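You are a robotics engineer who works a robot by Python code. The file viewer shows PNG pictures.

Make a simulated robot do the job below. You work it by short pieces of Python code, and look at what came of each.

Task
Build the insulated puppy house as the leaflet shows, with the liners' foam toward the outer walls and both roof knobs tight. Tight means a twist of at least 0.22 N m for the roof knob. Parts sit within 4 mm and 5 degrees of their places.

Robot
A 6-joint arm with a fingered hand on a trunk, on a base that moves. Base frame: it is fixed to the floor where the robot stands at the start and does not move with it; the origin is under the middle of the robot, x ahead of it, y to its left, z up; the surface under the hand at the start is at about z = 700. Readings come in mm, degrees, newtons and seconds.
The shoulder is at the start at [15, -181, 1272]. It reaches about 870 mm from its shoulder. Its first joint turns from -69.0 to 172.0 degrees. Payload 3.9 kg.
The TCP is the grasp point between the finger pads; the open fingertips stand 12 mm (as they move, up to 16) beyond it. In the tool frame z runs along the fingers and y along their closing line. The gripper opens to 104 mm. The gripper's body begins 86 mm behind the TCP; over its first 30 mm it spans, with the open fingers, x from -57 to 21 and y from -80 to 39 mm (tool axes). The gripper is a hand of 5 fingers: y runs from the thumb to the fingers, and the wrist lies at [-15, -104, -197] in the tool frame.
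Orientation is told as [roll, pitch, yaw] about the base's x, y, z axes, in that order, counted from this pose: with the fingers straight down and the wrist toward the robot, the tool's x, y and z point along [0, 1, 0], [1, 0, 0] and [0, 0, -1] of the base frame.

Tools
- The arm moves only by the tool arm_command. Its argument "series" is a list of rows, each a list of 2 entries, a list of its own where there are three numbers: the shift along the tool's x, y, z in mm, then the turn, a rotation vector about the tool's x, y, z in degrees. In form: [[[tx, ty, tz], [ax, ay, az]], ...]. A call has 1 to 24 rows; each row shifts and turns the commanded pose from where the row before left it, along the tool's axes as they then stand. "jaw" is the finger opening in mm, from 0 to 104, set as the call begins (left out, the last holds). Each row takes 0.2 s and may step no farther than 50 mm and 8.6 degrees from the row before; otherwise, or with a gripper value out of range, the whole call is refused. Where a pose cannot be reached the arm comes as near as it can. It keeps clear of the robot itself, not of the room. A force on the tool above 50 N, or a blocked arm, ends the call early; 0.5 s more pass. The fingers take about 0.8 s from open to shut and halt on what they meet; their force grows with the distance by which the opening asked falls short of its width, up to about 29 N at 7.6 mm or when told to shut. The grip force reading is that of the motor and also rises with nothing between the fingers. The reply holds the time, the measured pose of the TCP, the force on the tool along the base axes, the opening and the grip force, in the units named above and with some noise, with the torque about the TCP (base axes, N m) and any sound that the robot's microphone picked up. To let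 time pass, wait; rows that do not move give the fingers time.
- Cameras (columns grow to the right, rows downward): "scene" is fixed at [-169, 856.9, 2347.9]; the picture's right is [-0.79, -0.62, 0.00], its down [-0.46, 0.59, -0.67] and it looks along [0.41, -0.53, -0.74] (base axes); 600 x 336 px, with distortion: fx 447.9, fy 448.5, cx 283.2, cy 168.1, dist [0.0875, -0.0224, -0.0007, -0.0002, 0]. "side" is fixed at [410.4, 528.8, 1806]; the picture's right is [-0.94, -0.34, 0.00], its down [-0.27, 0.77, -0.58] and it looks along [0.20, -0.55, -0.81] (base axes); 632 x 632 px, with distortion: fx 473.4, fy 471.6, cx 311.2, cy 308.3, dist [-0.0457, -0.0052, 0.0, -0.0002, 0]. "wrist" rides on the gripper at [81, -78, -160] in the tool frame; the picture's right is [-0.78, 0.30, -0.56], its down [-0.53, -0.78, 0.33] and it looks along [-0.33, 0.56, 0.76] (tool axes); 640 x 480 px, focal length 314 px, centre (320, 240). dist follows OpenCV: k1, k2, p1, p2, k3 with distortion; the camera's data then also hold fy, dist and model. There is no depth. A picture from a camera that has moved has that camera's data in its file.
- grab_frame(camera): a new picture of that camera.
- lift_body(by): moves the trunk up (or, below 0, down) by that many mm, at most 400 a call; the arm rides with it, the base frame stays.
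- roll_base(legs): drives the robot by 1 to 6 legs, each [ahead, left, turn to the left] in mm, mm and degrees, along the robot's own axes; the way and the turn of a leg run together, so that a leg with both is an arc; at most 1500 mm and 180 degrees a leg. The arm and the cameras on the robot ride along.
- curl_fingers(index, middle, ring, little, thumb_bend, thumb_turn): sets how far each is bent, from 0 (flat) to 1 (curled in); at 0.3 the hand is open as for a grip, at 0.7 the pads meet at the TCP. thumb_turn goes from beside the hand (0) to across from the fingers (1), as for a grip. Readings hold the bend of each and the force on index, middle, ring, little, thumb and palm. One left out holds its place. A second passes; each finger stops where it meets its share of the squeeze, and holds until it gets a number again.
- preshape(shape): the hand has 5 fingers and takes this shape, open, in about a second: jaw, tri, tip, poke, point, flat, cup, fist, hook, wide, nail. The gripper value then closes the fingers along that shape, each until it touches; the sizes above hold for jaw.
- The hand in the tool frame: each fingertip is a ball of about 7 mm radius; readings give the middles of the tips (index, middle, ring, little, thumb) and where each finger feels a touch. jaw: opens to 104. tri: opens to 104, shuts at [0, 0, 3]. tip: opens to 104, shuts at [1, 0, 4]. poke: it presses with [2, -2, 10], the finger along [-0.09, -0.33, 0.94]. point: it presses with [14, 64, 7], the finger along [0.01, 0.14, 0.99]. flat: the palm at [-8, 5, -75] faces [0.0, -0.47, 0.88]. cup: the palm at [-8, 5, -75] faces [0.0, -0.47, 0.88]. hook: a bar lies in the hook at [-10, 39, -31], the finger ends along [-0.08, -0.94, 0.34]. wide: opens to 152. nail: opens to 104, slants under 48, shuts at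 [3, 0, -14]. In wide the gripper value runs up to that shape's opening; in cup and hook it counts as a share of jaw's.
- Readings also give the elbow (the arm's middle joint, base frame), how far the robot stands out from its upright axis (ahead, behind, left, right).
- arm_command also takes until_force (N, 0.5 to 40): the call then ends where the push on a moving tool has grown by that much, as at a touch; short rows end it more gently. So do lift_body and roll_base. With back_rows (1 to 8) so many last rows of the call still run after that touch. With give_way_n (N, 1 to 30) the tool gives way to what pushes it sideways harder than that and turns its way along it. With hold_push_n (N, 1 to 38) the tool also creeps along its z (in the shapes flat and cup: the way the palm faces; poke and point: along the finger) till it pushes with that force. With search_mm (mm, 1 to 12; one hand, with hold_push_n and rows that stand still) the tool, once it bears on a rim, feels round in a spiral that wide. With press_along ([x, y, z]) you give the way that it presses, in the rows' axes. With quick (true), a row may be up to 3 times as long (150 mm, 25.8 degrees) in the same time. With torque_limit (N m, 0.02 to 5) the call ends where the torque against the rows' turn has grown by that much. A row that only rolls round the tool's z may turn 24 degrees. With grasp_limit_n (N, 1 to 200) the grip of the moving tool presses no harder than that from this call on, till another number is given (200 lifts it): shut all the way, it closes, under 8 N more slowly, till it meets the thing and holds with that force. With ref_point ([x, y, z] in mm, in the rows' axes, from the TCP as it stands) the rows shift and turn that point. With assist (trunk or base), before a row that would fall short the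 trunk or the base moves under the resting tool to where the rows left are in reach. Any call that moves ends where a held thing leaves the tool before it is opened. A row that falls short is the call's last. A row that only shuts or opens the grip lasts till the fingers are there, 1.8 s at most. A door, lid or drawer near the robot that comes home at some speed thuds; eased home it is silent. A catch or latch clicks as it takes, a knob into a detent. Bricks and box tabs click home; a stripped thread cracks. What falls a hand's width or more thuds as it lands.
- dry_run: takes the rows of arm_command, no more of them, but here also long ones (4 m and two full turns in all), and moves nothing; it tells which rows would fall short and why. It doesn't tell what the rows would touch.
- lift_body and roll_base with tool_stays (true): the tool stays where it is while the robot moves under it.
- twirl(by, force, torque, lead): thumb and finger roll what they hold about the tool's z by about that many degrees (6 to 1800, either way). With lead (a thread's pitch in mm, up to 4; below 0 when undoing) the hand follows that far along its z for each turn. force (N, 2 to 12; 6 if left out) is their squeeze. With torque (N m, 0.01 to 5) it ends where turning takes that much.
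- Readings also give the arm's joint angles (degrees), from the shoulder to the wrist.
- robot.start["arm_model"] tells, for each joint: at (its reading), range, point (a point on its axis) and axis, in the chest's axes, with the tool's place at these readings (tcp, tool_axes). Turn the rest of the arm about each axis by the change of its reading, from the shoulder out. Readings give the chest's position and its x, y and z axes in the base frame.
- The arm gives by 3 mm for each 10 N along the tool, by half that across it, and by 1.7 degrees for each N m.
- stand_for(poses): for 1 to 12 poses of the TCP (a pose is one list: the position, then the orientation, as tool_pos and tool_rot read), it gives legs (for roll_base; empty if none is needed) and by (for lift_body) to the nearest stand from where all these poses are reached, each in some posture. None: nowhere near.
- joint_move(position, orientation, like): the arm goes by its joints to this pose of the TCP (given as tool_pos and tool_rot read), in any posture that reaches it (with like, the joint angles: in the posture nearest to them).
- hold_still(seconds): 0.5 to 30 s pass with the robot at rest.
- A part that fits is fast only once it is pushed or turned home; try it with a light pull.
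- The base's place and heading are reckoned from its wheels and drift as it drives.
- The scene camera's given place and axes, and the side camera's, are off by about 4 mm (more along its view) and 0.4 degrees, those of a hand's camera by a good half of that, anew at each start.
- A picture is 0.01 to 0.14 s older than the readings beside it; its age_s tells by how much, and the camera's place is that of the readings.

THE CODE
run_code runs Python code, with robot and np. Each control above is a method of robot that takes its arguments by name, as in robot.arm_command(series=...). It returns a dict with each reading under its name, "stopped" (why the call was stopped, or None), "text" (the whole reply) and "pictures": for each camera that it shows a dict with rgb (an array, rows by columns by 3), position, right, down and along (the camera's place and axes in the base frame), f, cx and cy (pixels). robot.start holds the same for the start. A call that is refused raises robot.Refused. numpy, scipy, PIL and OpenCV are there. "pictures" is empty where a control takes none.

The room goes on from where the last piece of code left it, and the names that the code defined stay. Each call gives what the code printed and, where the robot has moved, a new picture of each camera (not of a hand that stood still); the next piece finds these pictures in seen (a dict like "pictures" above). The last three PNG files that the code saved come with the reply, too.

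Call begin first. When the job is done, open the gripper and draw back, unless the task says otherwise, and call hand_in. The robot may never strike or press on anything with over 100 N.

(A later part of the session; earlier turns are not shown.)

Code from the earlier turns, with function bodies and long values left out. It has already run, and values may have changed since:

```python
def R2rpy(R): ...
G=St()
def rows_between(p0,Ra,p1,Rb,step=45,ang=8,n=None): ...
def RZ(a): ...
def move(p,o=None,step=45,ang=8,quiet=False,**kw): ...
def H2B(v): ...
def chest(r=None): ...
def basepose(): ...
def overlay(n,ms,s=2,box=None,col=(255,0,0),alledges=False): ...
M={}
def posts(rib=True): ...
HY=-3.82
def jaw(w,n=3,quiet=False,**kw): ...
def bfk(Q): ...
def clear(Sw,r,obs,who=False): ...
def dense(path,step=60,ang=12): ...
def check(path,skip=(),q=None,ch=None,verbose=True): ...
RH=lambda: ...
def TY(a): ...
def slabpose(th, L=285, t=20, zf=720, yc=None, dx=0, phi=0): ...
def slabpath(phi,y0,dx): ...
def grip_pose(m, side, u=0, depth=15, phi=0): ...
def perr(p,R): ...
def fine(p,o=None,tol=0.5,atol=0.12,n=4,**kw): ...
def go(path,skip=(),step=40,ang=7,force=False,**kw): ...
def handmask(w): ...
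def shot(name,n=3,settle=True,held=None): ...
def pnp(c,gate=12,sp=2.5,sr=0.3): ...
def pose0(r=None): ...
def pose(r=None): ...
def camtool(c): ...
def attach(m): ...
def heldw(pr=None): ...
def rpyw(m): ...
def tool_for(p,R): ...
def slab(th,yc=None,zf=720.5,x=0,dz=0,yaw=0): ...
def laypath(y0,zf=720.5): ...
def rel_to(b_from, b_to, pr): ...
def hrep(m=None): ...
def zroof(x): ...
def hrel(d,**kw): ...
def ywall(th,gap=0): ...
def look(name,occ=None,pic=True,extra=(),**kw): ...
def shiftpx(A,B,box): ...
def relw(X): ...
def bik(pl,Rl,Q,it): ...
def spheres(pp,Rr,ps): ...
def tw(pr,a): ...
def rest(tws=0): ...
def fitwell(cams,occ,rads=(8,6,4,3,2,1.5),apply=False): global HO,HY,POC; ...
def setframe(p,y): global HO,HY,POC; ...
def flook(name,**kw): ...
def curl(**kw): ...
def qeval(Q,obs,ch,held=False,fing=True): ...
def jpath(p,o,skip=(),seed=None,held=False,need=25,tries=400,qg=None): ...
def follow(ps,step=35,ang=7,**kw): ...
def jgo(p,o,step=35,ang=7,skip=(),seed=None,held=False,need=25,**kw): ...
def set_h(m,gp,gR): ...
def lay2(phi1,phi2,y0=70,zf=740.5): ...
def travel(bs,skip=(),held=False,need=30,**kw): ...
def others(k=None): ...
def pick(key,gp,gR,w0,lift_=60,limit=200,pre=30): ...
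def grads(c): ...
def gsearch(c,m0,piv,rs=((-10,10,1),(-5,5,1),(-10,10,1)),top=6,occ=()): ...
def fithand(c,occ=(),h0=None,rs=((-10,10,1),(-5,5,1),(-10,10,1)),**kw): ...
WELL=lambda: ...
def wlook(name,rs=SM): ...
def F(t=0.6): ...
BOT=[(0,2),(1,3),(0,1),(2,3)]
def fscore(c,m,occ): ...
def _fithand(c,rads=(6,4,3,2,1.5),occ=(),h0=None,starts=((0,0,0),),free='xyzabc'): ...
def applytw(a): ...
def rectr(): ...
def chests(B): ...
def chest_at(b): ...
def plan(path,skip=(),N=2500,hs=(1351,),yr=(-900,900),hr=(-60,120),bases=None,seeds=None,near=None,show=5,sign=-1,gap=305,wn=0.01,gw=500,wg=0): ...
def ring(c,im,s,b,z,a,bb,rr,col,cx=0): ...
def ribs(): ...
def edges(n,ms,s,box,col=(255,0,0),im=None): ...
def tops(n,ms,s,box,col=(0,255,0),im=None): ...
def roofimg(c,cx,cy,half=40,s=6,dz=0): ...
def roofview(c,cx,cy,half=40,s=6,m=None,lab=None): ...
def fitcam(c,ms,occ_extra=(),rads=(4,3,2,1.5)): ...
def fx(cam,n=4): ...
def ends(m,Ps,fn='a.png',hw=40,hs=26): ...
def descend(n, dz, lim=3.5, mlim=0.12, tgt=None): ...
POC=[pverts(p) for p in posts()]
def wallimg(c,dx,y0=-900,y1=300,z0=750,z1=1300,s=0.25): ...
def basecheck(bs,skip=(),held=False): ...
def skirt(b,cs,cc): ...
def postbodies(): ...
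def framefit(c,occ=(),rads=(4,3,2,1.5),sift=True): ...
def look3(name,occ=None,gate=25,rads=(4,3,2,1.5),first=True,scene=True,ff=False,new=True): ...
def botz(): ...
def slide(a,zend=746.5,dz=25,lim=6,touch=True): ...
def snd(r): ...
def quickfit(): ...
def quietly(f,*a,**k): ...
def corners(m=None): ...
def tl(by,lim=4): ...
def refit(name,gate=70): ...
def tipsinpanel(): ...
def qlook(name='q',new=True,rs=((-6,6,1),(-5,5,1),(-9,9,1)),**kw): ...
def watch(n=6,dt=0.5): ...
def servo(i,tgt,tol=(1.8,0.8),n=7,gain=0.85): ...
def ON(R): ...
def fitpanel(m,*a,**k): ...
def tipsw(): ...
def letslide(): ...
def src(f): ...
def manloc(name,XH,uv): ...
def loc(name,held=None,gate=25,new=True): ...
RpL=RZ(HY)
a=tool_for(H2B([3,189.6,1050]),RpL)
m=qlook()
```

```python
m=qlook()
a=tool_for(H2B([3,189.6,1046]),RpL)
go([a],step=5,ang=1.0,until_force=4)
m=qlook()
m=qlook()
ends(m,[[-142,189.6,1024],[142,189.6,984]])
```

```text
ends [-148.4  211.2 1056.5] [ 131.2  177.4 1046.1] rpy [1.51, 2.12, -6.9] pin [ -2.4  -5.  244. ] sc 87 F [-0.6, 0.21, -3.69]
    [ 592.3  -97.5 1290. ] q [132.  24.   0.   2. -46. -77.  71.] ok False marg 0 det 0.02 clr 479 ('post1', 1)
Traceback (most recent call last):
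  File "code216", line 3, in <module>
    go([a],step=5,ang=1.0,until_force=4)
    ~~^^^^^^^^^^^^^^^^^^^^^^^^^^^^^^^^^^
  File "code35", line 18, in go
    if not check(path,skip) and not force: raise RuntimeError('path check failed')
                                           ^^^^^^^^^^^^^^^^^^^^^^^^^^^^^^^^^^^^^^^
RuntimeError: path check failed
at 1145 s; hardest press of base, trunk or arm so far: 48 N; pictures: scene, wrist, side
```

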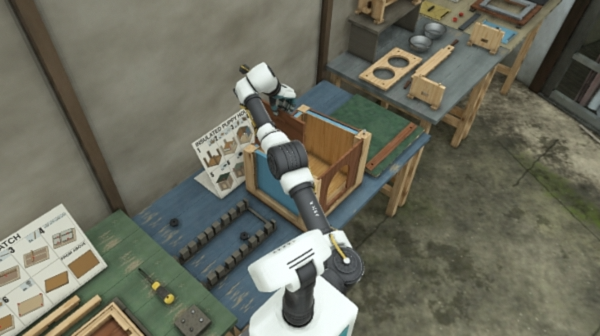

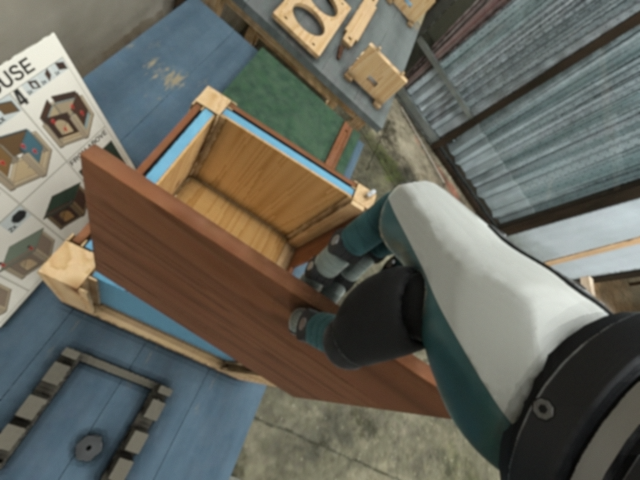

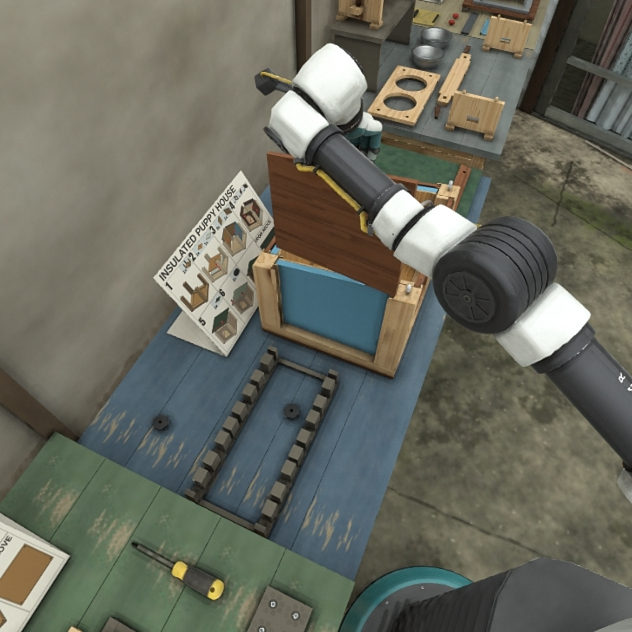

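```python
print(G.r['joint angles'],basepose(),R2rpy(a[1]))
q0=[90,21,0,28,-32,-96,54]
print(check([a,(a[0]-[0,0,270],a[1])],q=q0))
for b in [(62,490,-8),(66,480,-10),(66,480,-6),(66,470,-14),(70,450,-18)]:
    print(b);check([a,(a[0]-[0,0,270],a[1])],q=q0,ch=chest_at(np.r_[b,1349]))
```

```text
[101.5, 21.0, 0.0, 1.4, -35.0, -87.7, 64.0] [ 63.9 513.5  -6.2] [  1.7   1.6 -87.5]
    [ 592.3  -97.5 1290. ] q [  77.   51.    0.    2.  -14. -115.  121.] ok False marg 0 det 0.21 clr 164 ('stud1', 18)
    [ 592.3  -97.5 1020. ] q [  47.   48.    0.    2.  -27. -115.  143.] ok False marg 0 det 0.60 clr -16 ('l2F', 17)
False
(62, 490, -8)
    [ 592.3  -97.5 1290. ] q [  76.   55.    0.    2.  -11. -115.  122.] ok False marg 0 det 0.21 clr 153 ('stud1', 18)
    [ 592.3  -97.5 1020. ] q [  47.   53.    0.    2.  -25. -115.  146.] ok False marg 0 det 0.63 clr -15 ('l2F', 17)
(66, 480, -10)
    [ 592.3  -97.5 1290. ] q [  75.   59.    0.    2.   -9. -115.  123.] ok False marg 0 det 0.21 clr 147 ('stud1', 18)
    [ 592.3  -97.5 1020. ] q [  47.   57.    0.    2.  -25. -115.  147.] ok False marg 0 det 0.65 clr -11 ('l2F', 17)
(66, 480, -6)
    [ 592.3  -97.5 1290. ] q [  80.   53.    0.    2.  -17. -115.  127.] ok False marg 0 det 0.22 clr 162 ('stud1', 18)
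    [ 592.3  -97.5 1020. ] q [  49.   50.    0.    2.  -32. -115.  152.] ok False marg 0 det 0.62 clr 16 ('l2F', 17)
(66, 470, -14)
    [ 592.3  -97.5 1290. ] q [  72.   65.    0.    2.   -3. -115.  120.] ok False marg 0 det 0.21 clr 141 ('stud1', 17)
    [ 592.3  -97.5 1020. ] q [  45.   63.    0.    2.  -20. -115.  144.] ok False marg 0 det 0.67 clr -21 ('l2F', 17)
(70, 450, -18)
    [ 592.3  -97.5 1290. ] q [  71.   71.    0.    2.    2. -115.  120.] ok False marg 0 det 0.22 clr 153 ('stud1', 17)
    [ 592.3  -97.5 1020. ] q [  45.   69.    0.    2.  -17. -115.  145.] ok False marg 0 det 0.69 clr -23 ('l2F', 17)
at 1145 s; hardest press of base, trunk or arm so far: 48 N; pictures: none, as the robot has not moved
```

```python
q0=np.array(robot.start['arm_model']['at'],float)
c_=chest();pp,Rr,_,_=bfk(np.array([G.r['joint angles']],float));print(c_[0]+c_[1]@pp[0],pose0()[0])
qs=[90,21,0,28,-32,-96,54]
print(check([a,(a[0]-[0,0,270],a[1])],q=qs))
for b_ in [(62,490,-8),(66,480,-10),(66,480,-6),(66,470,-14),(70,450,-18)]:
    print(b_);check([a,(a[0]-[0,0,270],a[1])],q=qs,ch=chest_at(np.r_[b_,1349]))
```

```text
[ 588.9 -102.  1292.9] [ 585.1  -98.1 1295.3]
    [ 592.3  -97.5 1290. ] q [ 85.  22.   0.  34. -28. -97.  52.] ok True marg 18 det 0.94 clr 285 ('stud1', 17)
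    [ 592.3  -97.5 1020. ] q [ 55.  22.   0.  39. -19. -78.  67.] ok True marg 18 det 0.98 clr 33 ('l2F', 17)
True
(62, 490, -8)
    [ 592.3  -97.5 1290. ] q [  83.   17.    0.   37.  -28. -100.   53.] ok True marg 15 det 0.97 clr 285 ('stud1', 17)
    [ 592.3  -97.5 1020. ] q [ 54.  17.   0.  40. -22. -80.  68.] ok True marg 16 det 1.09 clr 33 ('l2F', 17)
(66, 480, -10)
    [ 592.3  -97.5 1290. ] q [  82.   15.    0.   39.  -29. -101.   53.] ok True marg 14 det 0.96 clr 285 ('stud1', 17)
    [ 592.3  -97.5 1020. ] q [ 54.  14.   0.  42. -24. -81.  68.] ok True marg 15 det 1.15 clr 33 ('l2F', 17)
(66, 480, -6)
    [ 592.3  -97.5 1290. ] q [  79.   20.    0.   46.  -27. -104.   52.] ok True marg 11 det 1.07 clr 277 ('stud1', 2)
    [ 592.3  -97.5 1020. ] q [ 49.  20.   0.  49. -20. -84.  68.] ok True marg 11 det 1.23 clr 33 ('l2F', 17)
(66, 470, -14)
    [ 592.3  -97.5 1290. ] q [ 85.   9.   0.  33. -30. -98.  55.] ok True marg 16 det 0.92 clr 285 ('stud1', 17)
    [ 592.3  -97.5 1020. ] q [ 58.   9.   0.  36. -27. -78.  69.] ok True marg 17 det 1.05 clr 33 ('l2F', 17)
(70, 450, -18)
    [ 592.3  -97.5 1290. ] q [ 85.   3.   0.  33. -32. -99.  57.] ok True marg 14 det 0.94 clr 281 ('post1', 2)
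    [ 592.3  -97.5 1020. ] q [ 58.   3.   0.  35. -31. -78.  70.] ok True marg 17 det 1.07 clr 33 ('l2F', 17)
at 1145 s; hardest press of base, trunk or arm so far: 48 N; pictures: none, as the robot has not moved
```

```python
p,R=pose();rows=rows_between(p,R,a[0]+[0,0,3],a[1],4,0.7)
print(robot.dry_run(series=rows)['text'][:400])
move(a[0]+[0,0,3],a[1],step=4,ang=0.7,until_force=4)
m=qlook()
m=qlook()
ends(m,[[-142,189.6,1024],[142,189.6,984]])
```

```text
every row is in reach
fingertips at the last pose, as now bent (base frame): [[604.0, 234.0, 1289.0], [588.0, 228.0, 1289.0], [571.0, 224.0, 1291.0], [559.0, 217.0, 1303.0], [591.0, 251.0, 1290.0]]
t 1148.2 pos [ 593.2  -96.3 1291.3] H [   1.5  185.8 1291.3] rot [  1.6   2.  -87.8] F [0.7, 0.3, -3.4] M [-0.05, 0.01, 0.0] open 1.2 gf 10.7 ff [7.8, 1.3, 1.8, 0.1, 10.8, 0.0] J [ 85  22   0  33 -28 -96  52] | stop: None
  ends [-138.   192.2 1047.7] [ 143.8  196.1 1047. ] rpy [0.83, 0.14, 0.78] pin [ -2.6  -4.9 244.7] sc 94 F [-0.11, 0.18, -3.07]
  ends [-138.1  192.7 1047.7] [ 143.7  196.6 1047. ] rpy [0.96, 0.14, 0.79] pin [ -2.5  -4.9 244.7] sc 96 F [0.23, 0.13, -3.61]
at 1150 s; hardest press of base, trunk or arm so far: 48 N; pictures: scene, wrist, side, a.png
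```

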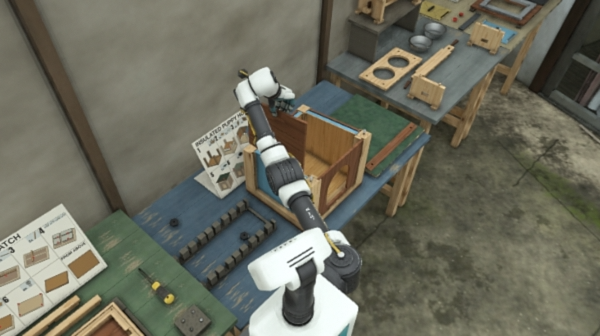

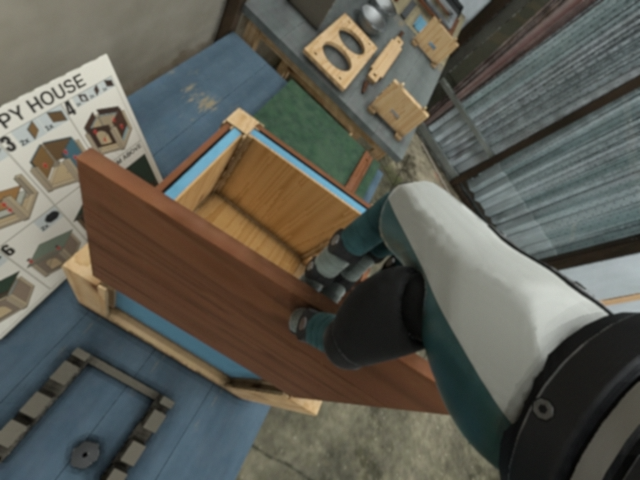

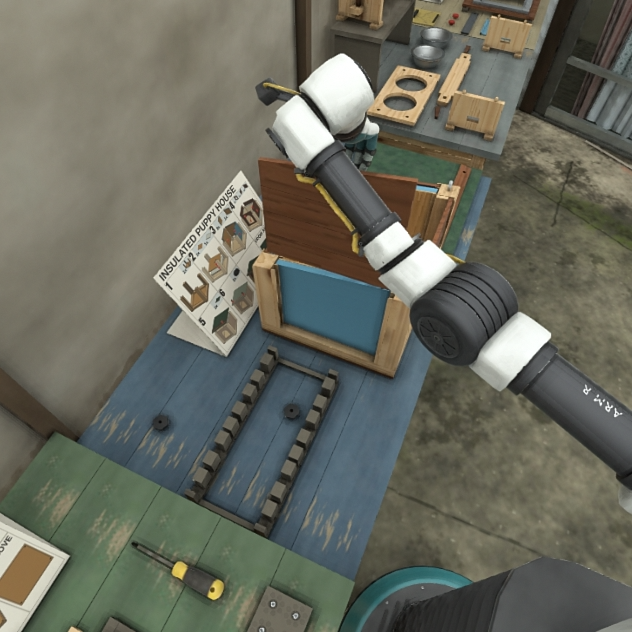

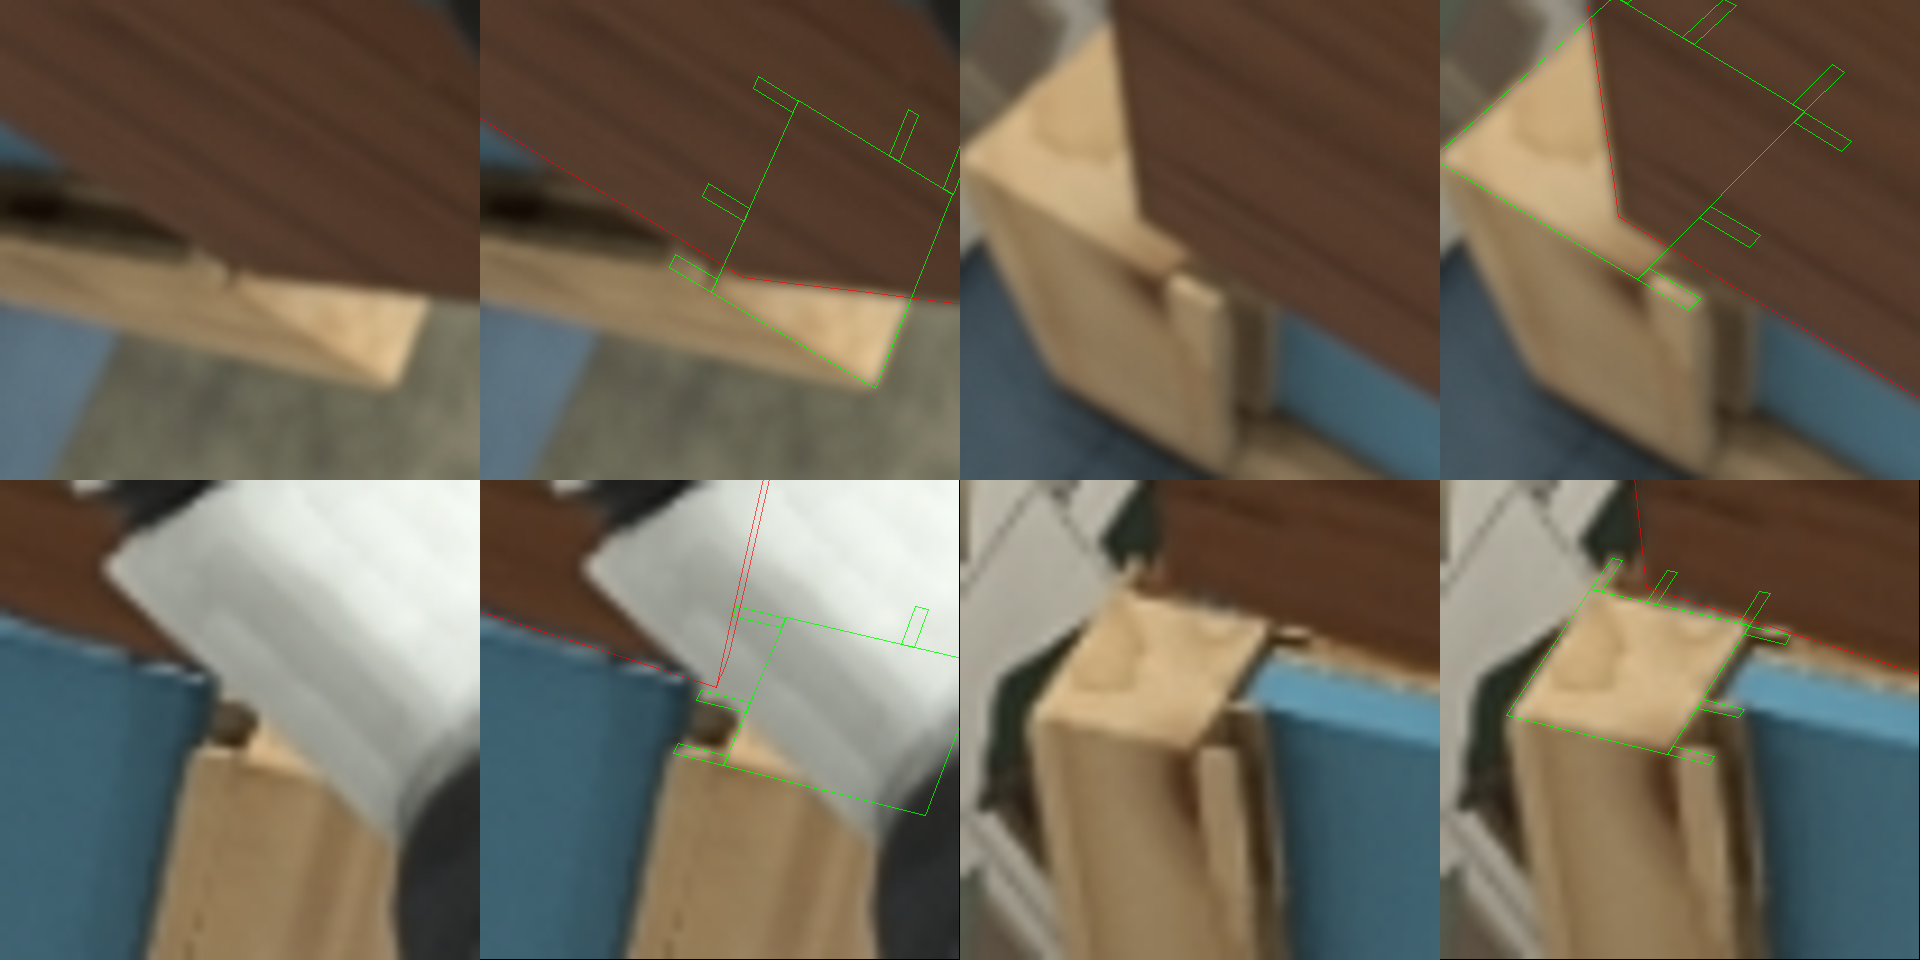

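```python
G.skip=()
a=tool_for(H2B([1,189.8,1033]),RpL)
move(a[0],a[1],step=3,ang=0.4,until_force=4,quiet=True)
ok=servo(0,[-140.3,189.9,1028.5],tol=(1.6,0.7),gain=0.7,n=9);print(ok)
if ok:
    r=tl(-14,lim=3)
    m=qlook()
ends(G.m,[[-142,189.6,1024],[142,189.6,984]])
```

```text
ends [-142.   191.4 1033.7] [ 139.8  191.8 1031.5] rpy [0.6, 0.45, 0.08] pin [ -2.7  -4.7 245.1] sc 122 F [-0.8, -0.2, -3.36]
  ends [-139.9  194.9 1030.5] [ 141.7  185.6 1028.5] rpy [0.74, 0.41, -1.89] pin [ -2.5  -4.  245.3] sc 126 F [0.12, -0.06, -3.49]
  ends [-135.6  194.1 1026.3] [ 146.   183.5 1029.7] rpy [1.41, -0.69, -2.16] pin [ -2.4  -3.7 245. ] sc 123 F [-0.35, 0.09, -3.23]
  ends [-140.   189.3 1029.1] [ 141.6  178.6 1030.9] rpy [1.23, -0.35, -2.18] pin [ -2.4  -3.7 245.4] sc 125 F [0.15, -0.06, -3.26]
True
trunk -14 z 1268.4 F [1.5, 0.1, -1.2] STOP
  ends [-143.1  192.3 1025. ] [ 138.7  187.9 1023. ] rpy [2.17, 0.41, -0.89] pin [ -3.1  -4.  245.6] sc 125 F [0.91, 0.21, -2.13]
at 1162 s; hardest press of base, trunk or arm so far: 48 N; pictures: scene, wrist, side, a.png
```

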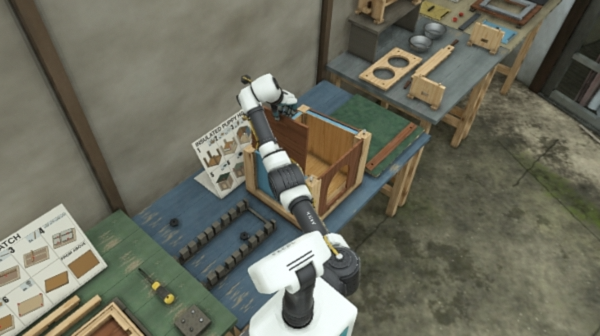

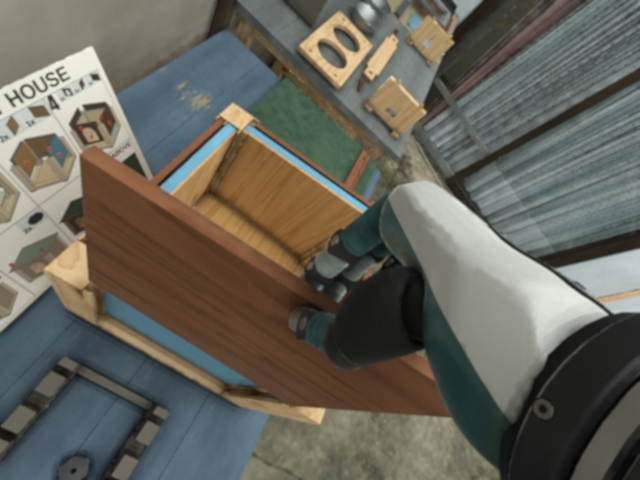

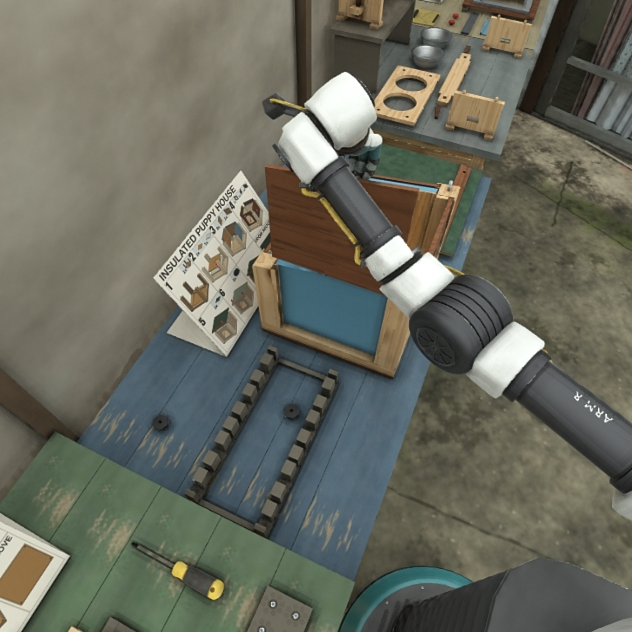

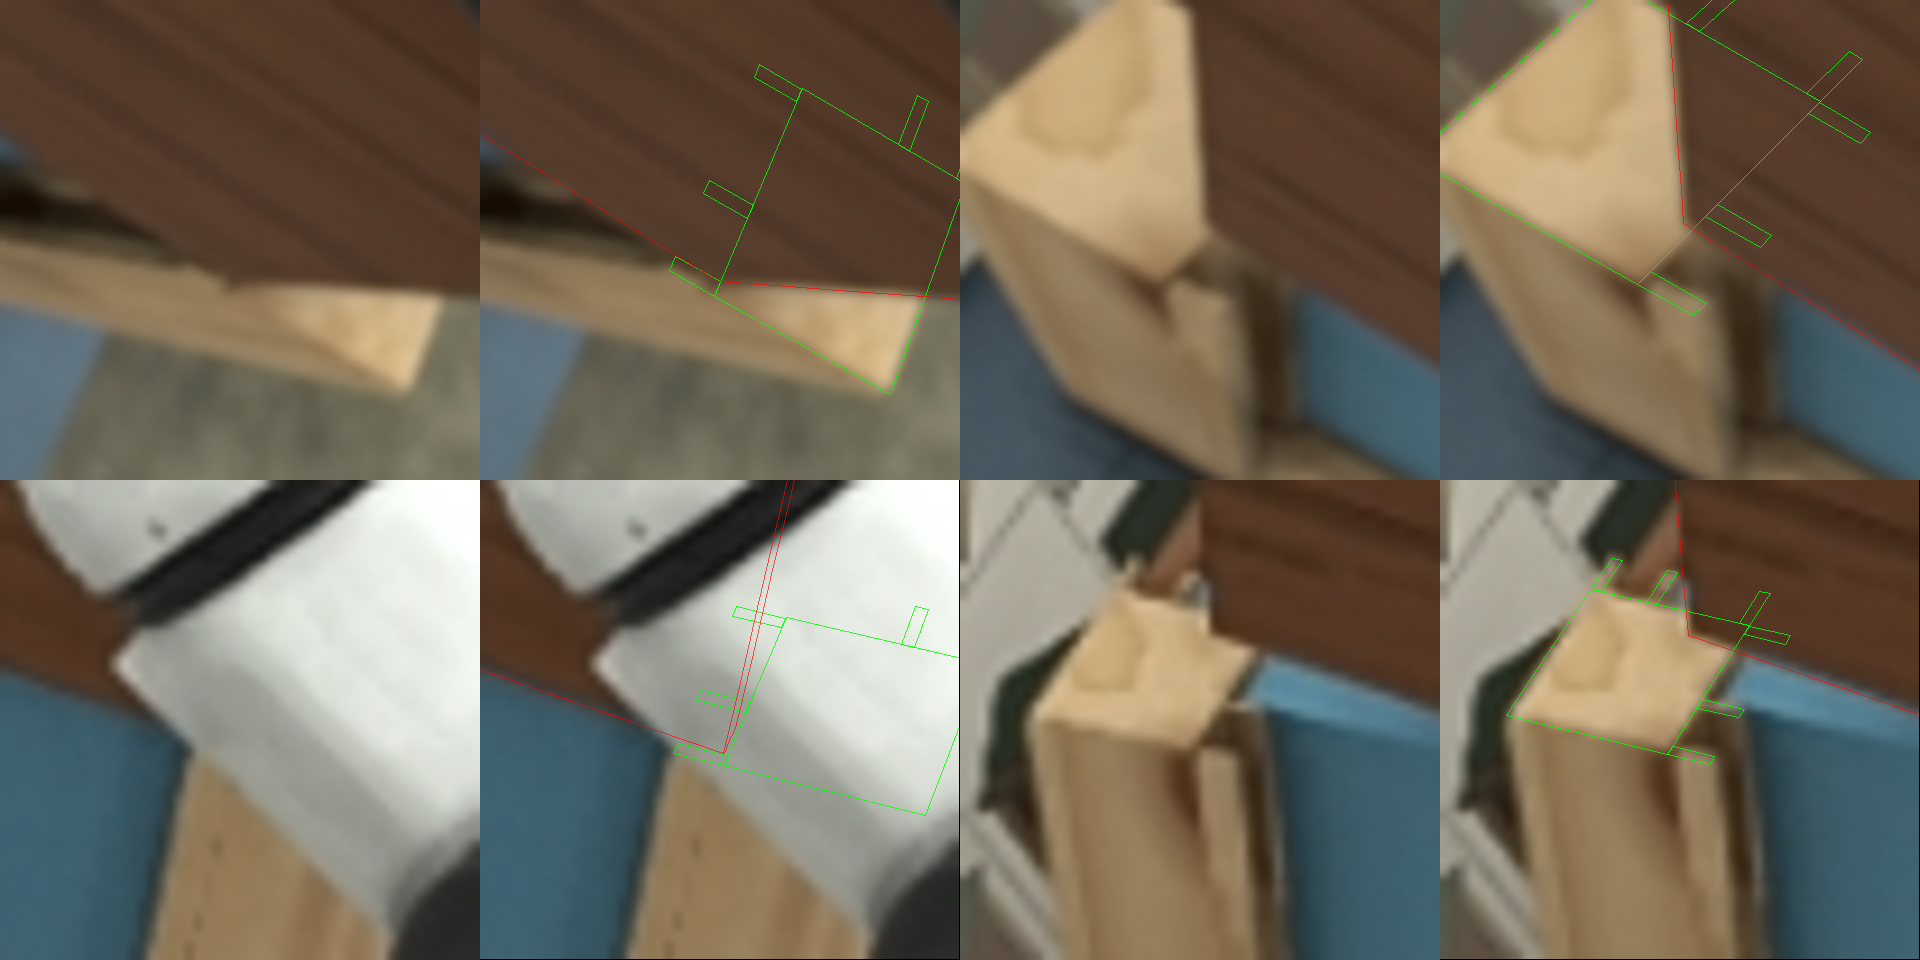

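```python
tl(6,lim=5)
m=qlook()
a=tool_for(H2B([1.5,189.6,1029.5]),RpL)
move(a[0],a[1],step=2,ang=0.3,until_force=4,quiet=True)
ok=servo(0,[-139.5,189.5,1028],tol=(1.6,0.8),gain=0.7,n=9);print(ok)
if ok:
    m=qlook();e=corners(m)[0]-[-139.5,189.5,1028]
    if abs(e[0])<2 and abs(e[1])<1.0:
        r=tl(-14,lim=3)
        m=qlook()
ends(G.m,[[-142,189.6,1024],[142,189.6,984]])
```

```text
trunk 6 z 1275.3 F [0.3, 0.9, -4.3] 
  ends [-145.3  191.7 1031.4] [ 136.5  187.2 1027.2] rpy [2.0, 0.87, -0.91] pin [ -3.   -3.9 245.9] sc 125 F [0.11, 0.62, -4.15]
  ends [-139.5  194.1 1029.5] [ 142.3  194.1 1028.6] rpy [1.03, 0.17, -0.01] pin [ -3.2  -3.8 245.9] sc 124 F [-0.43, 0.04, -3.5]
  ends [-139.1  188.2 1027. ] [ 142.7  190.5 1027.2] rpy [0.56, -0.04, 0.46] pin [ -3.   -4.1 245.9] sc 125 F [-0.02, -0.06, -3.58]
  ends [-138.5  188.3 1027.8] [ 143.3  190.7 1028.8] rpy [0.4, -0.2, 0.49] pin [ -3.   -4.1 245.9] sc 125 F [-0.23, -0.07, -3.44]
  ends [-140.   189.2 1027.7] [ 141.8  191.5 1028.5] rpy [0.53, -0.17, 0.45] pin [ -3.   -4.1 246. ] sc 126 F [0.04, 0.22, -3.97]
True
  ends [-140.   189.6 1027.6] [ 141.8  191.8 1028.3] rpy [0.61, -0.15, 0.44] pin [ -3.   -4.1 246.1] sc 128 F [0.38, 0.01, -3.65]
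trunk -14 z 1260.2 F [-0.7, -0.1, -3.0] 
  ends [-141.7  190.  1016.2] [ 140.1  188.6 1014.6] rpy [0.08, 0.33, -0.27] pin [ -2.7  -4.3 245.7] sc 122 F [-0.29, 0.27, -3.56]
at 1176 s; hardest press of base, trunk or arm so far: 48 N; pictures: scene, wrist, side, a.png
```

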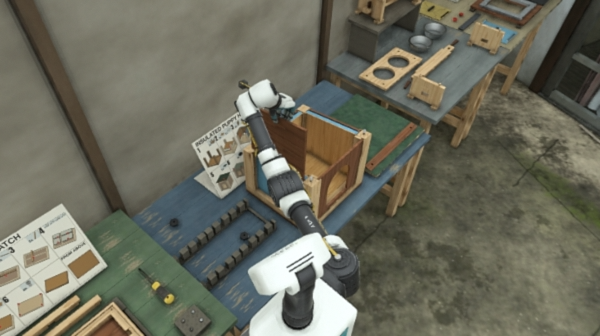

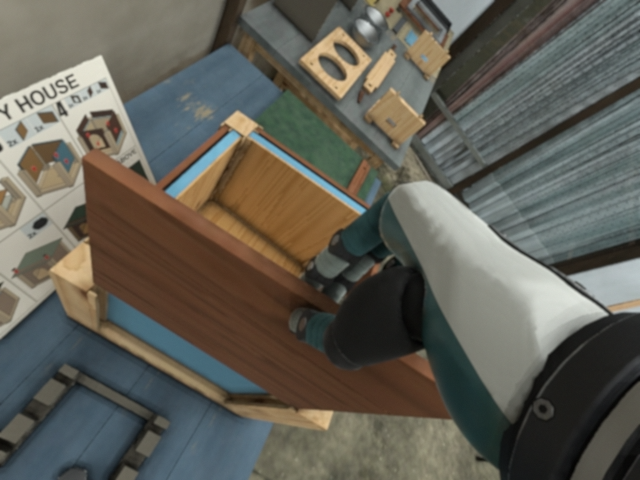

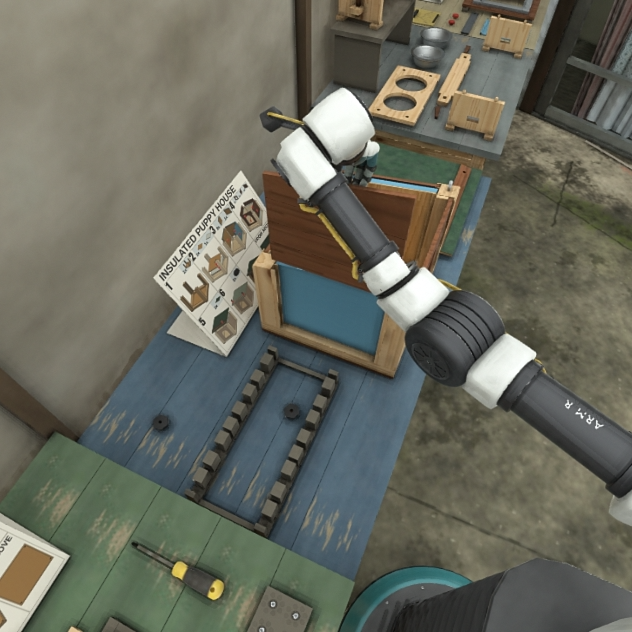

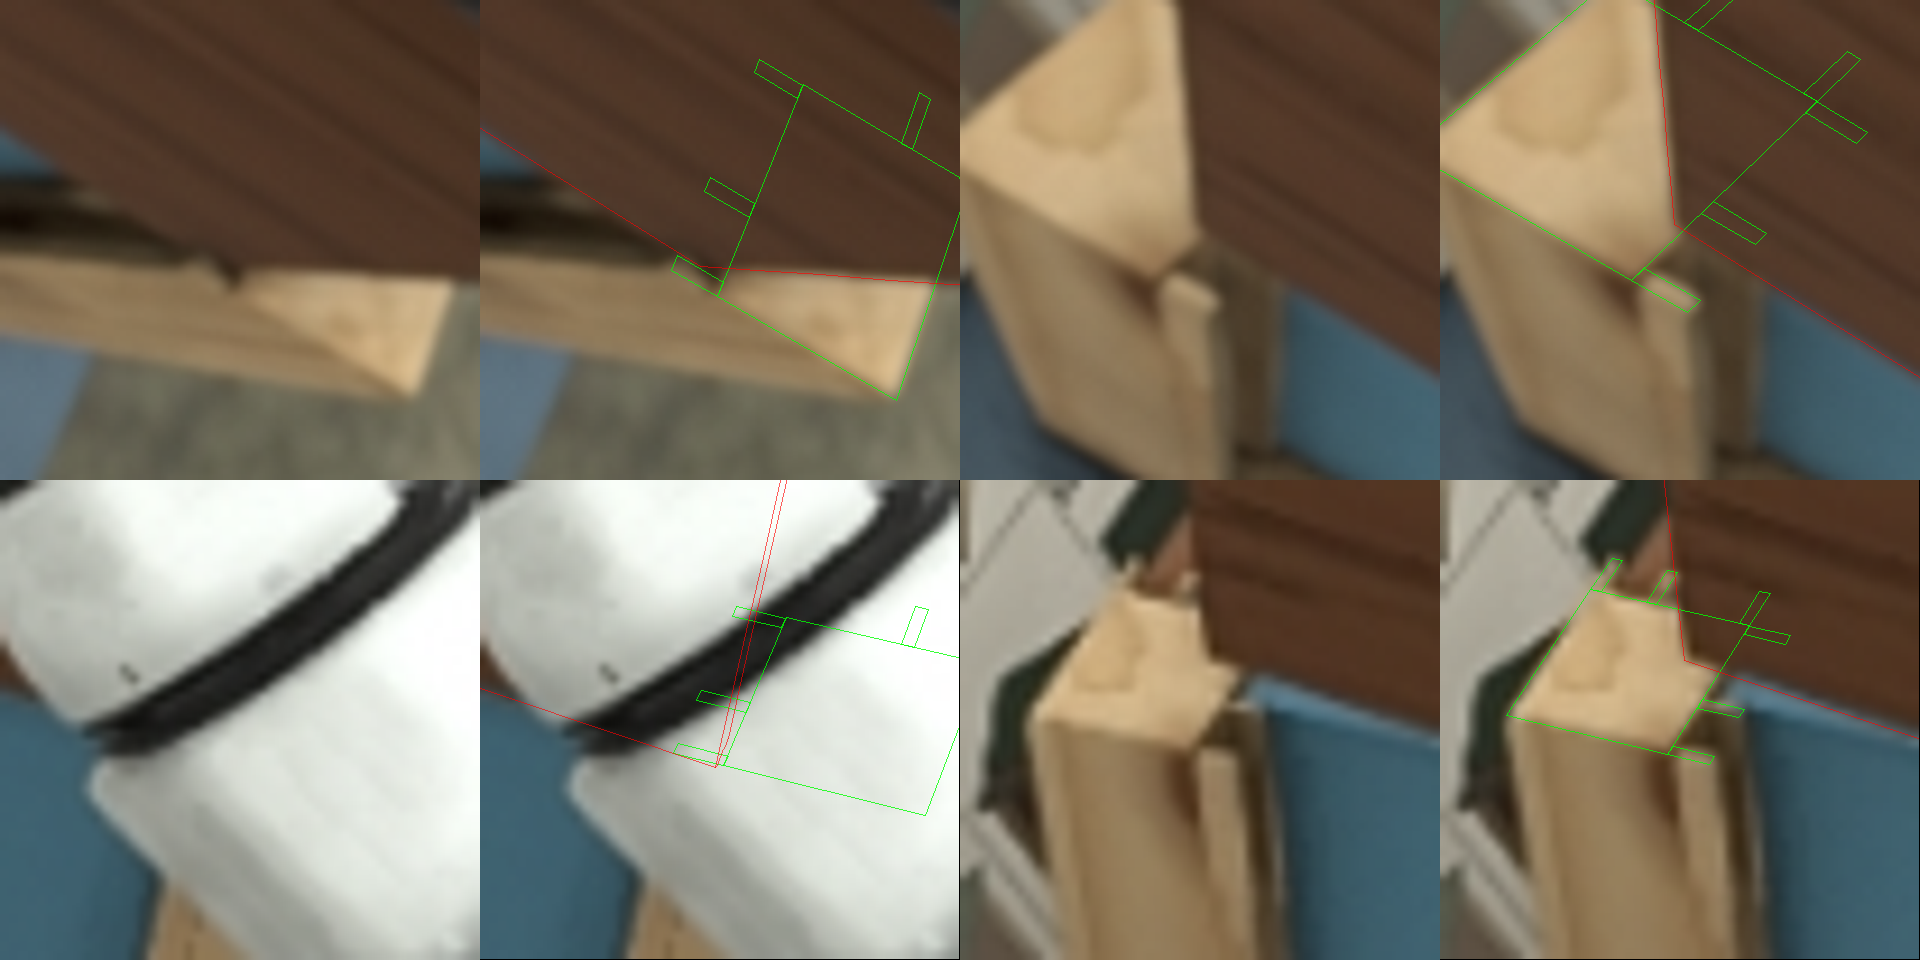

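```python
r=tl(-25,lim=3)
ok=servo(1,[140.5,189.6,989],tol=(1.8,0.9),gain=0.6,n=7);print(ok)
if ok:
    r=tl(-18,lim=3)
    m=qlook()
ends(G.m,[[-142,189.6,1024],[142,189.6,984]])
```

```text
trunk -25 z 1234.9 F [0.7, -0.8, -3.2] 
  ends [-141.9  189.9  991. ] [139.9 188.6 989.7] rpy [0.05, 0.26, -0.27] pin [ -2.9  -4.3 245.9] sc 122 F [-0.22, 0.23, -3.86]
  ends [-141.8  189.9  991. ] [140.  190.4 989.9] rpy [0.22, 0.21, 0.09] pin [ -2.6  -4.4 246. ] sc 122 F [0.05, 0.18, -3.46]
True
trunk -18 z 1220.3 F [0.2, 0.7, -3.0] 
  ends [-141.8  189.5  972.9] [140.  190.  971.5] rpy [0.04, 0.29, 0.1] pin [ -2.6  -4.5 246. ] sc 118 F [0.05, -0.36, -3.92]
at 1183 s; hardest press of base, trunk or arm so far: 48 N; pictures: scene, wrist, side, a.png
```

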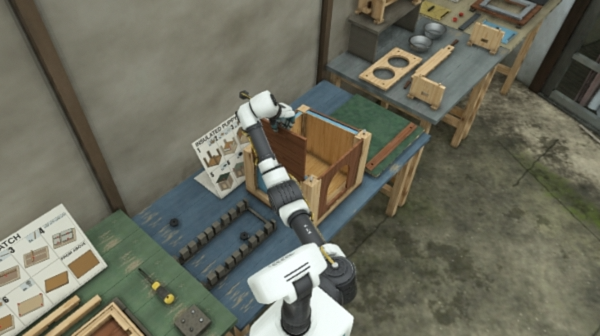

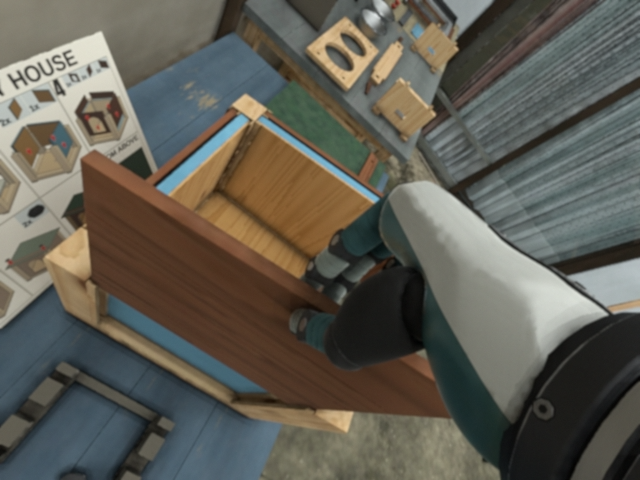

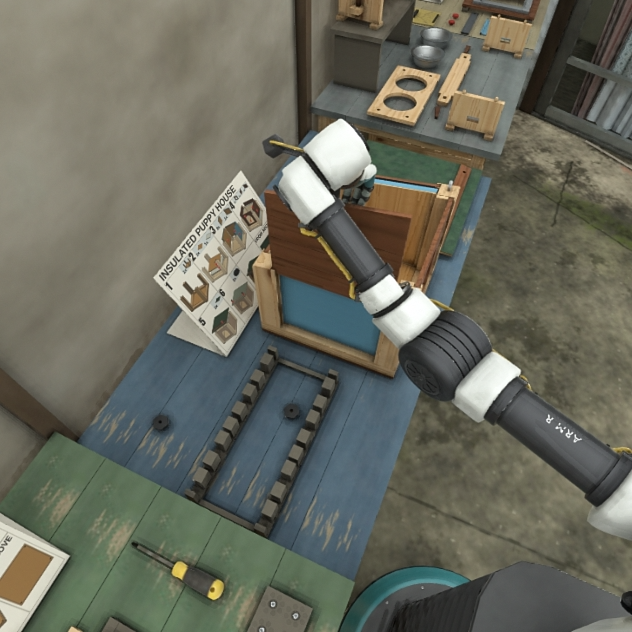

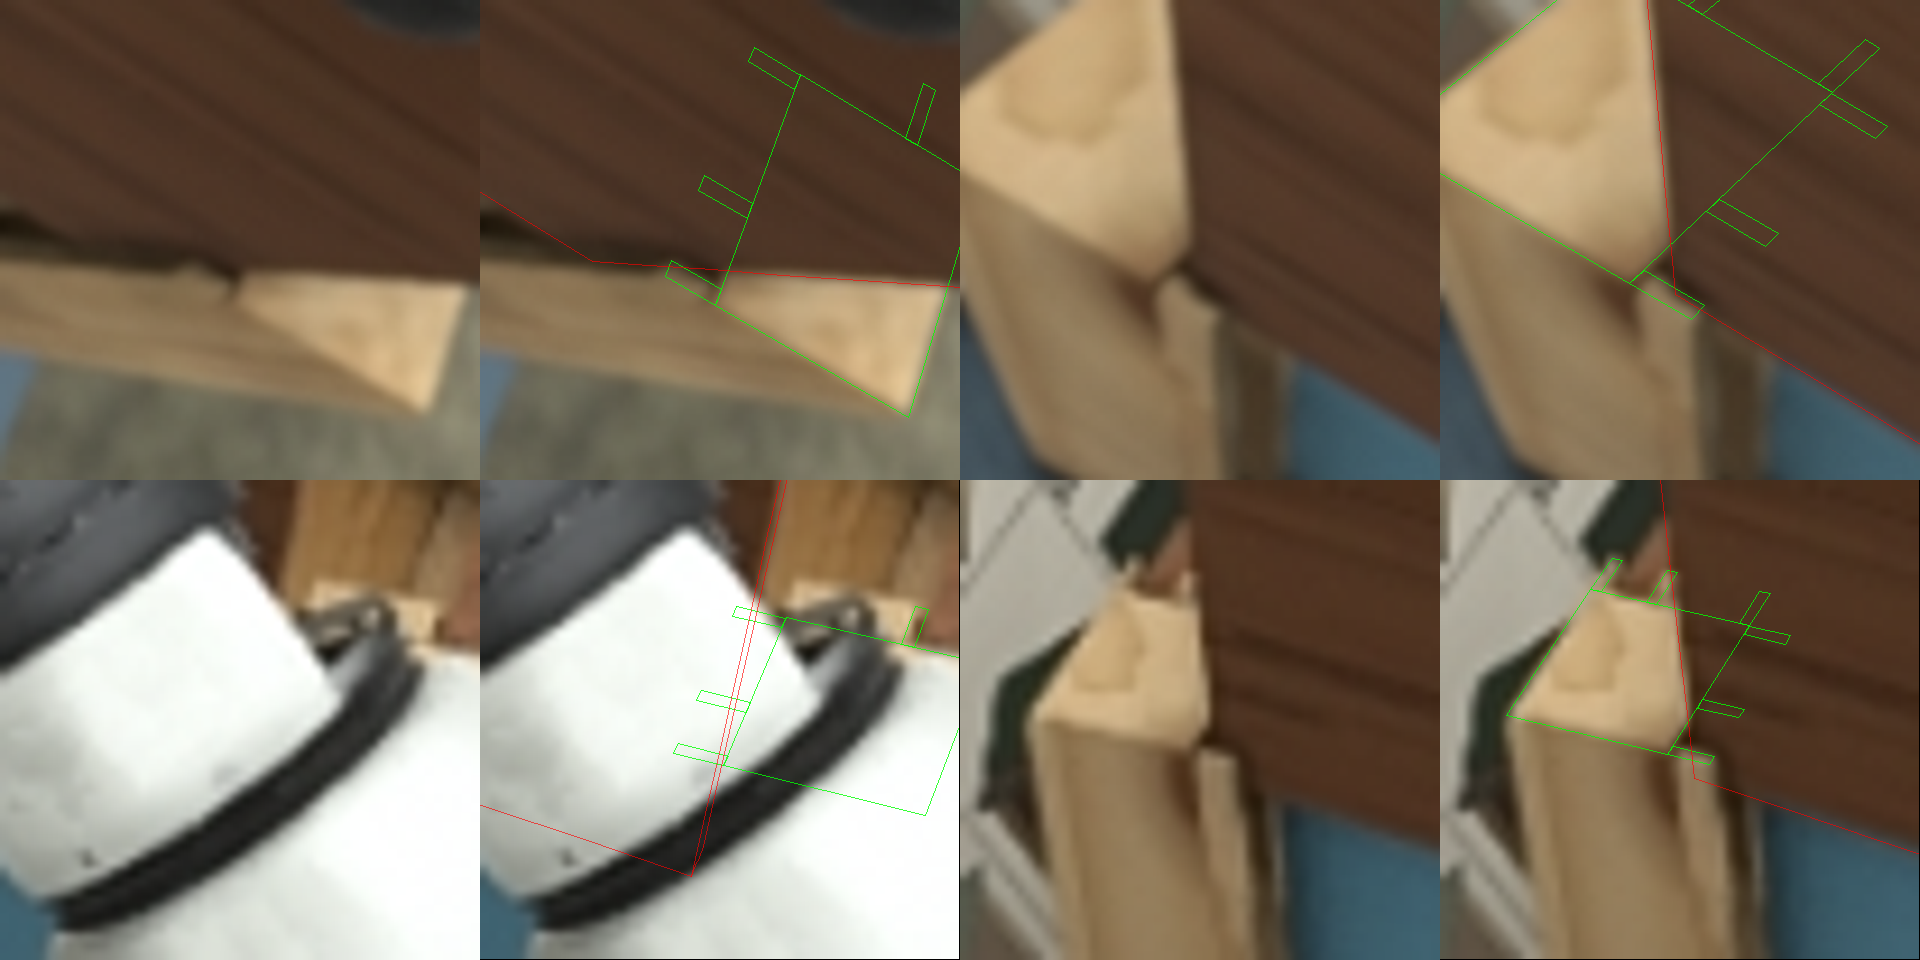

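```python
T=tipsw();bz=botz()
need=max((zroof(t[0])-2.5+7+4)-(t[2]-bz) for t in T[:4]);print('stop at bottom',need)
a=tool_for(H2B([0,189.6,bz]),RpL)
if check([a,(a[0]-[0,0,bz-need],a[1])]):
    move(a[0],a[1],step=2,ang=0.4,until_force=4,quiet=True)
    ok=slide(a,zend=need+1,touch=False);print(ok)
    T=tipsw()
```

```text
tips H [[5.1, 179.6, 1213.4], [-12.6, 178.6, 1214.8], [-29.6, 179.0, 1216.2], [-44.1, 177.7, 1228.5], [-3.7, 199.6, 1215.2]]
stop at bottom 772.8862890405863
    [ 589.1  -96.7 1218.1] q [ 78.  22.   0.  45. -27. -99.  52.] ok True marg 16 det 1.18 clr 223 ('stud1', 17)
    [ 589.1  -96.7 1018.8] q [ 54.  23.   0.  50. -20. -86.  64.] ok True marg 17 det 1.23 clr 33 ('l2F', 17)
bot [-136.8  188.8  945.3] [145.  190.3 946.8] F [-0.1 -0.4 -3.4] M [0.0, 0.0, -0.02] 
bot [-144.4  189.4  920.5] [137.5 188.  920.2] F [ 0.2 -0.  -3.8] M [0.01, -0.02, -0.01] 
bot [-140.3  189.   896.2] [141.5 187.6 895.9] F [ 0.2  0.2 -3.4] M [-0.01, -0.02, 0.03] 
bot [-139.9  189.   872.1] [141.9 190.  872.7] F [ 0.1 -0.6 -3.7] M [-0.02, -0.02, 0.0] 
bot [-140.8  191.1  847.4] [141.  192.6 848. ] F [ 0.2 -2.4 -1.9] M [-0.03, -0.02, 0.01] 
bot [-137.6  190.2  821.2] [144.2 189.3 821.2] F [-0.1  0.6 -3.2] M [-0.02, 0.01, 0.01] 
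bot [-142.3  186.4  804.3] [139.6 185.5 804.6] F [ 1.4  3.6 -4.9] M [0.0, 0.0, -0.03] STOP
bot [-142.1  189.8  783.6] [139.7 188.8 781.6] F [-0.2  0.1 -3.6] M [-0.03, 0.01, -0.02] 
bot [-140.   188.6  771.6] [141.8 190.6 772.1] F [-0.4 -0.5 -3.4] M [0.0, 0.02, 0.0] 
True
tips H [[5.0, 180.7, 1014.5], [-11.0, 178.2, 1015.6], [-29.3, 179.2, 1014.9], [-43.9, 176.7, 1027.8], [-3.6, 199.0, 1013.5]]
at 1202 s; hardest press of base, trunk or arm so far: 48 N; pictures: scene, wrist, side
```

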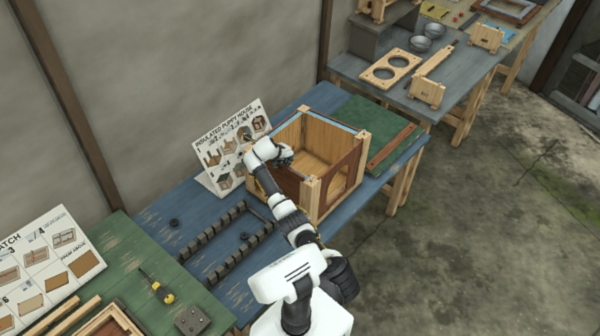

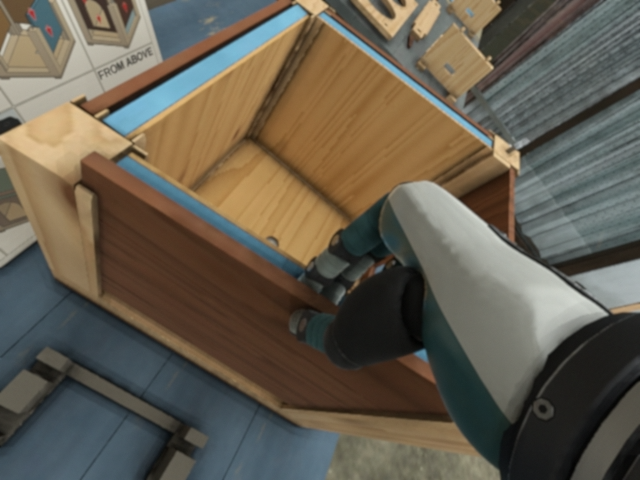

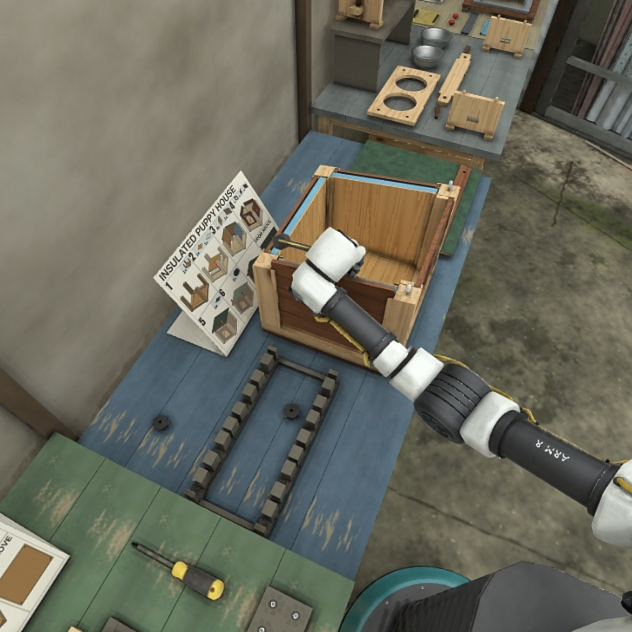

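```python
hLL=dict(G.h)
letslide()
p,R=pose()
move(p+[0,0,40],R,step=10,quiet=True);move(p+[0,0,170],R,step=30)
c=loc('u5');framefit(c,[])
mL0={'p':H2B([0,189.8,746.5]),'R':RZ(HY),'d':hLL['d'].copy()}
m=fitpanel(mL0,[c,fx('side',2),fx('scene',2)],occ=POC,free='xyzb',rads=(3,2,1.5),verbose=False);hrep(m)
M['bLF']=mL0
overlay('u5',[mL0,M['bRF']]+posts(False),1.6).save('a.png')
```

```text
5 F [-0.41, -0.2, -3.45] open 3.6 [3.8, 0.1, 1.6, 0.0, 5.0, 0.0] None
3 F [0.03, -0.07, -3.61] open 3.5 [3.1, 0.0, 1.4, 0.0, 4.3, 0.0] None
   >> stopped in row 4: the held thing left the tool; the commanded pose is now the measured one
2 F [0.31, -0.46, -2.37] open 1.2 [0.0, 0.0, 0.0, 0.0, 0.0, 0.1] stopped in row 4: the held thing left the tool; the commanded pose is now the measured one
t 1207.0 pos [ 589.6  -96.7 1020. ] H [  -2.1  185.2 1020. ] rot [  2.9  -1.1 -87.3] F [0.3, -0.2, 0.1] M [-0.01, 0.01, 0.0] open 25.1 gf 0.1 ff [0.1, 0.1, 0.0, 0.0, 0.0, 0.0] J [ 54  23   0  50 -20 -86  64] | stop: None
t 1209.9 pos [ 587.6  -95.8 1188. ] H [  -4.2  185.9 1188. ] rot [  2.9  -1.1 -87.3] F [0.3, -0.5, 0.0] M [0.03, -0.04, 0.0] open 25.0 gf 0.0 ff [0.0, 0.1, 0.1, 0.0, 0.0, 0.0] J [ 72  23   0  49 -24 -98  53] | stop: None
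reloc n 128 inl 119 med 0.39 shift at cam [ 2.5 -0.6] yaw -0.03
D [-49.54, -110.61, -20.5] base [ 66.8 512.4  -6.3]
pnp n 129 med 0.35 dp [0.3 1.  0.5] dr [-0.06, 0.05, -0.04]
tool corr [-1.  -0.2 -1.3] [-0.01, 0.2, 0.09]
framefit n 76 125 med 0.17 [1.6 1.6 1.1] [-0.04, 0.18, -0.12]
held: bottom ends [-94.  190.3 742.8] [187.8 190.3 741.3] top ends [ -92.6  190.3 1018.7] [189.  190.3 977.4] rpy(H) [0.0, 0.29, 0.0]
at 1210 s; hardest press of base, trunk or arm so far: 48 N; pictures: scene, wrist, side, a.png
```

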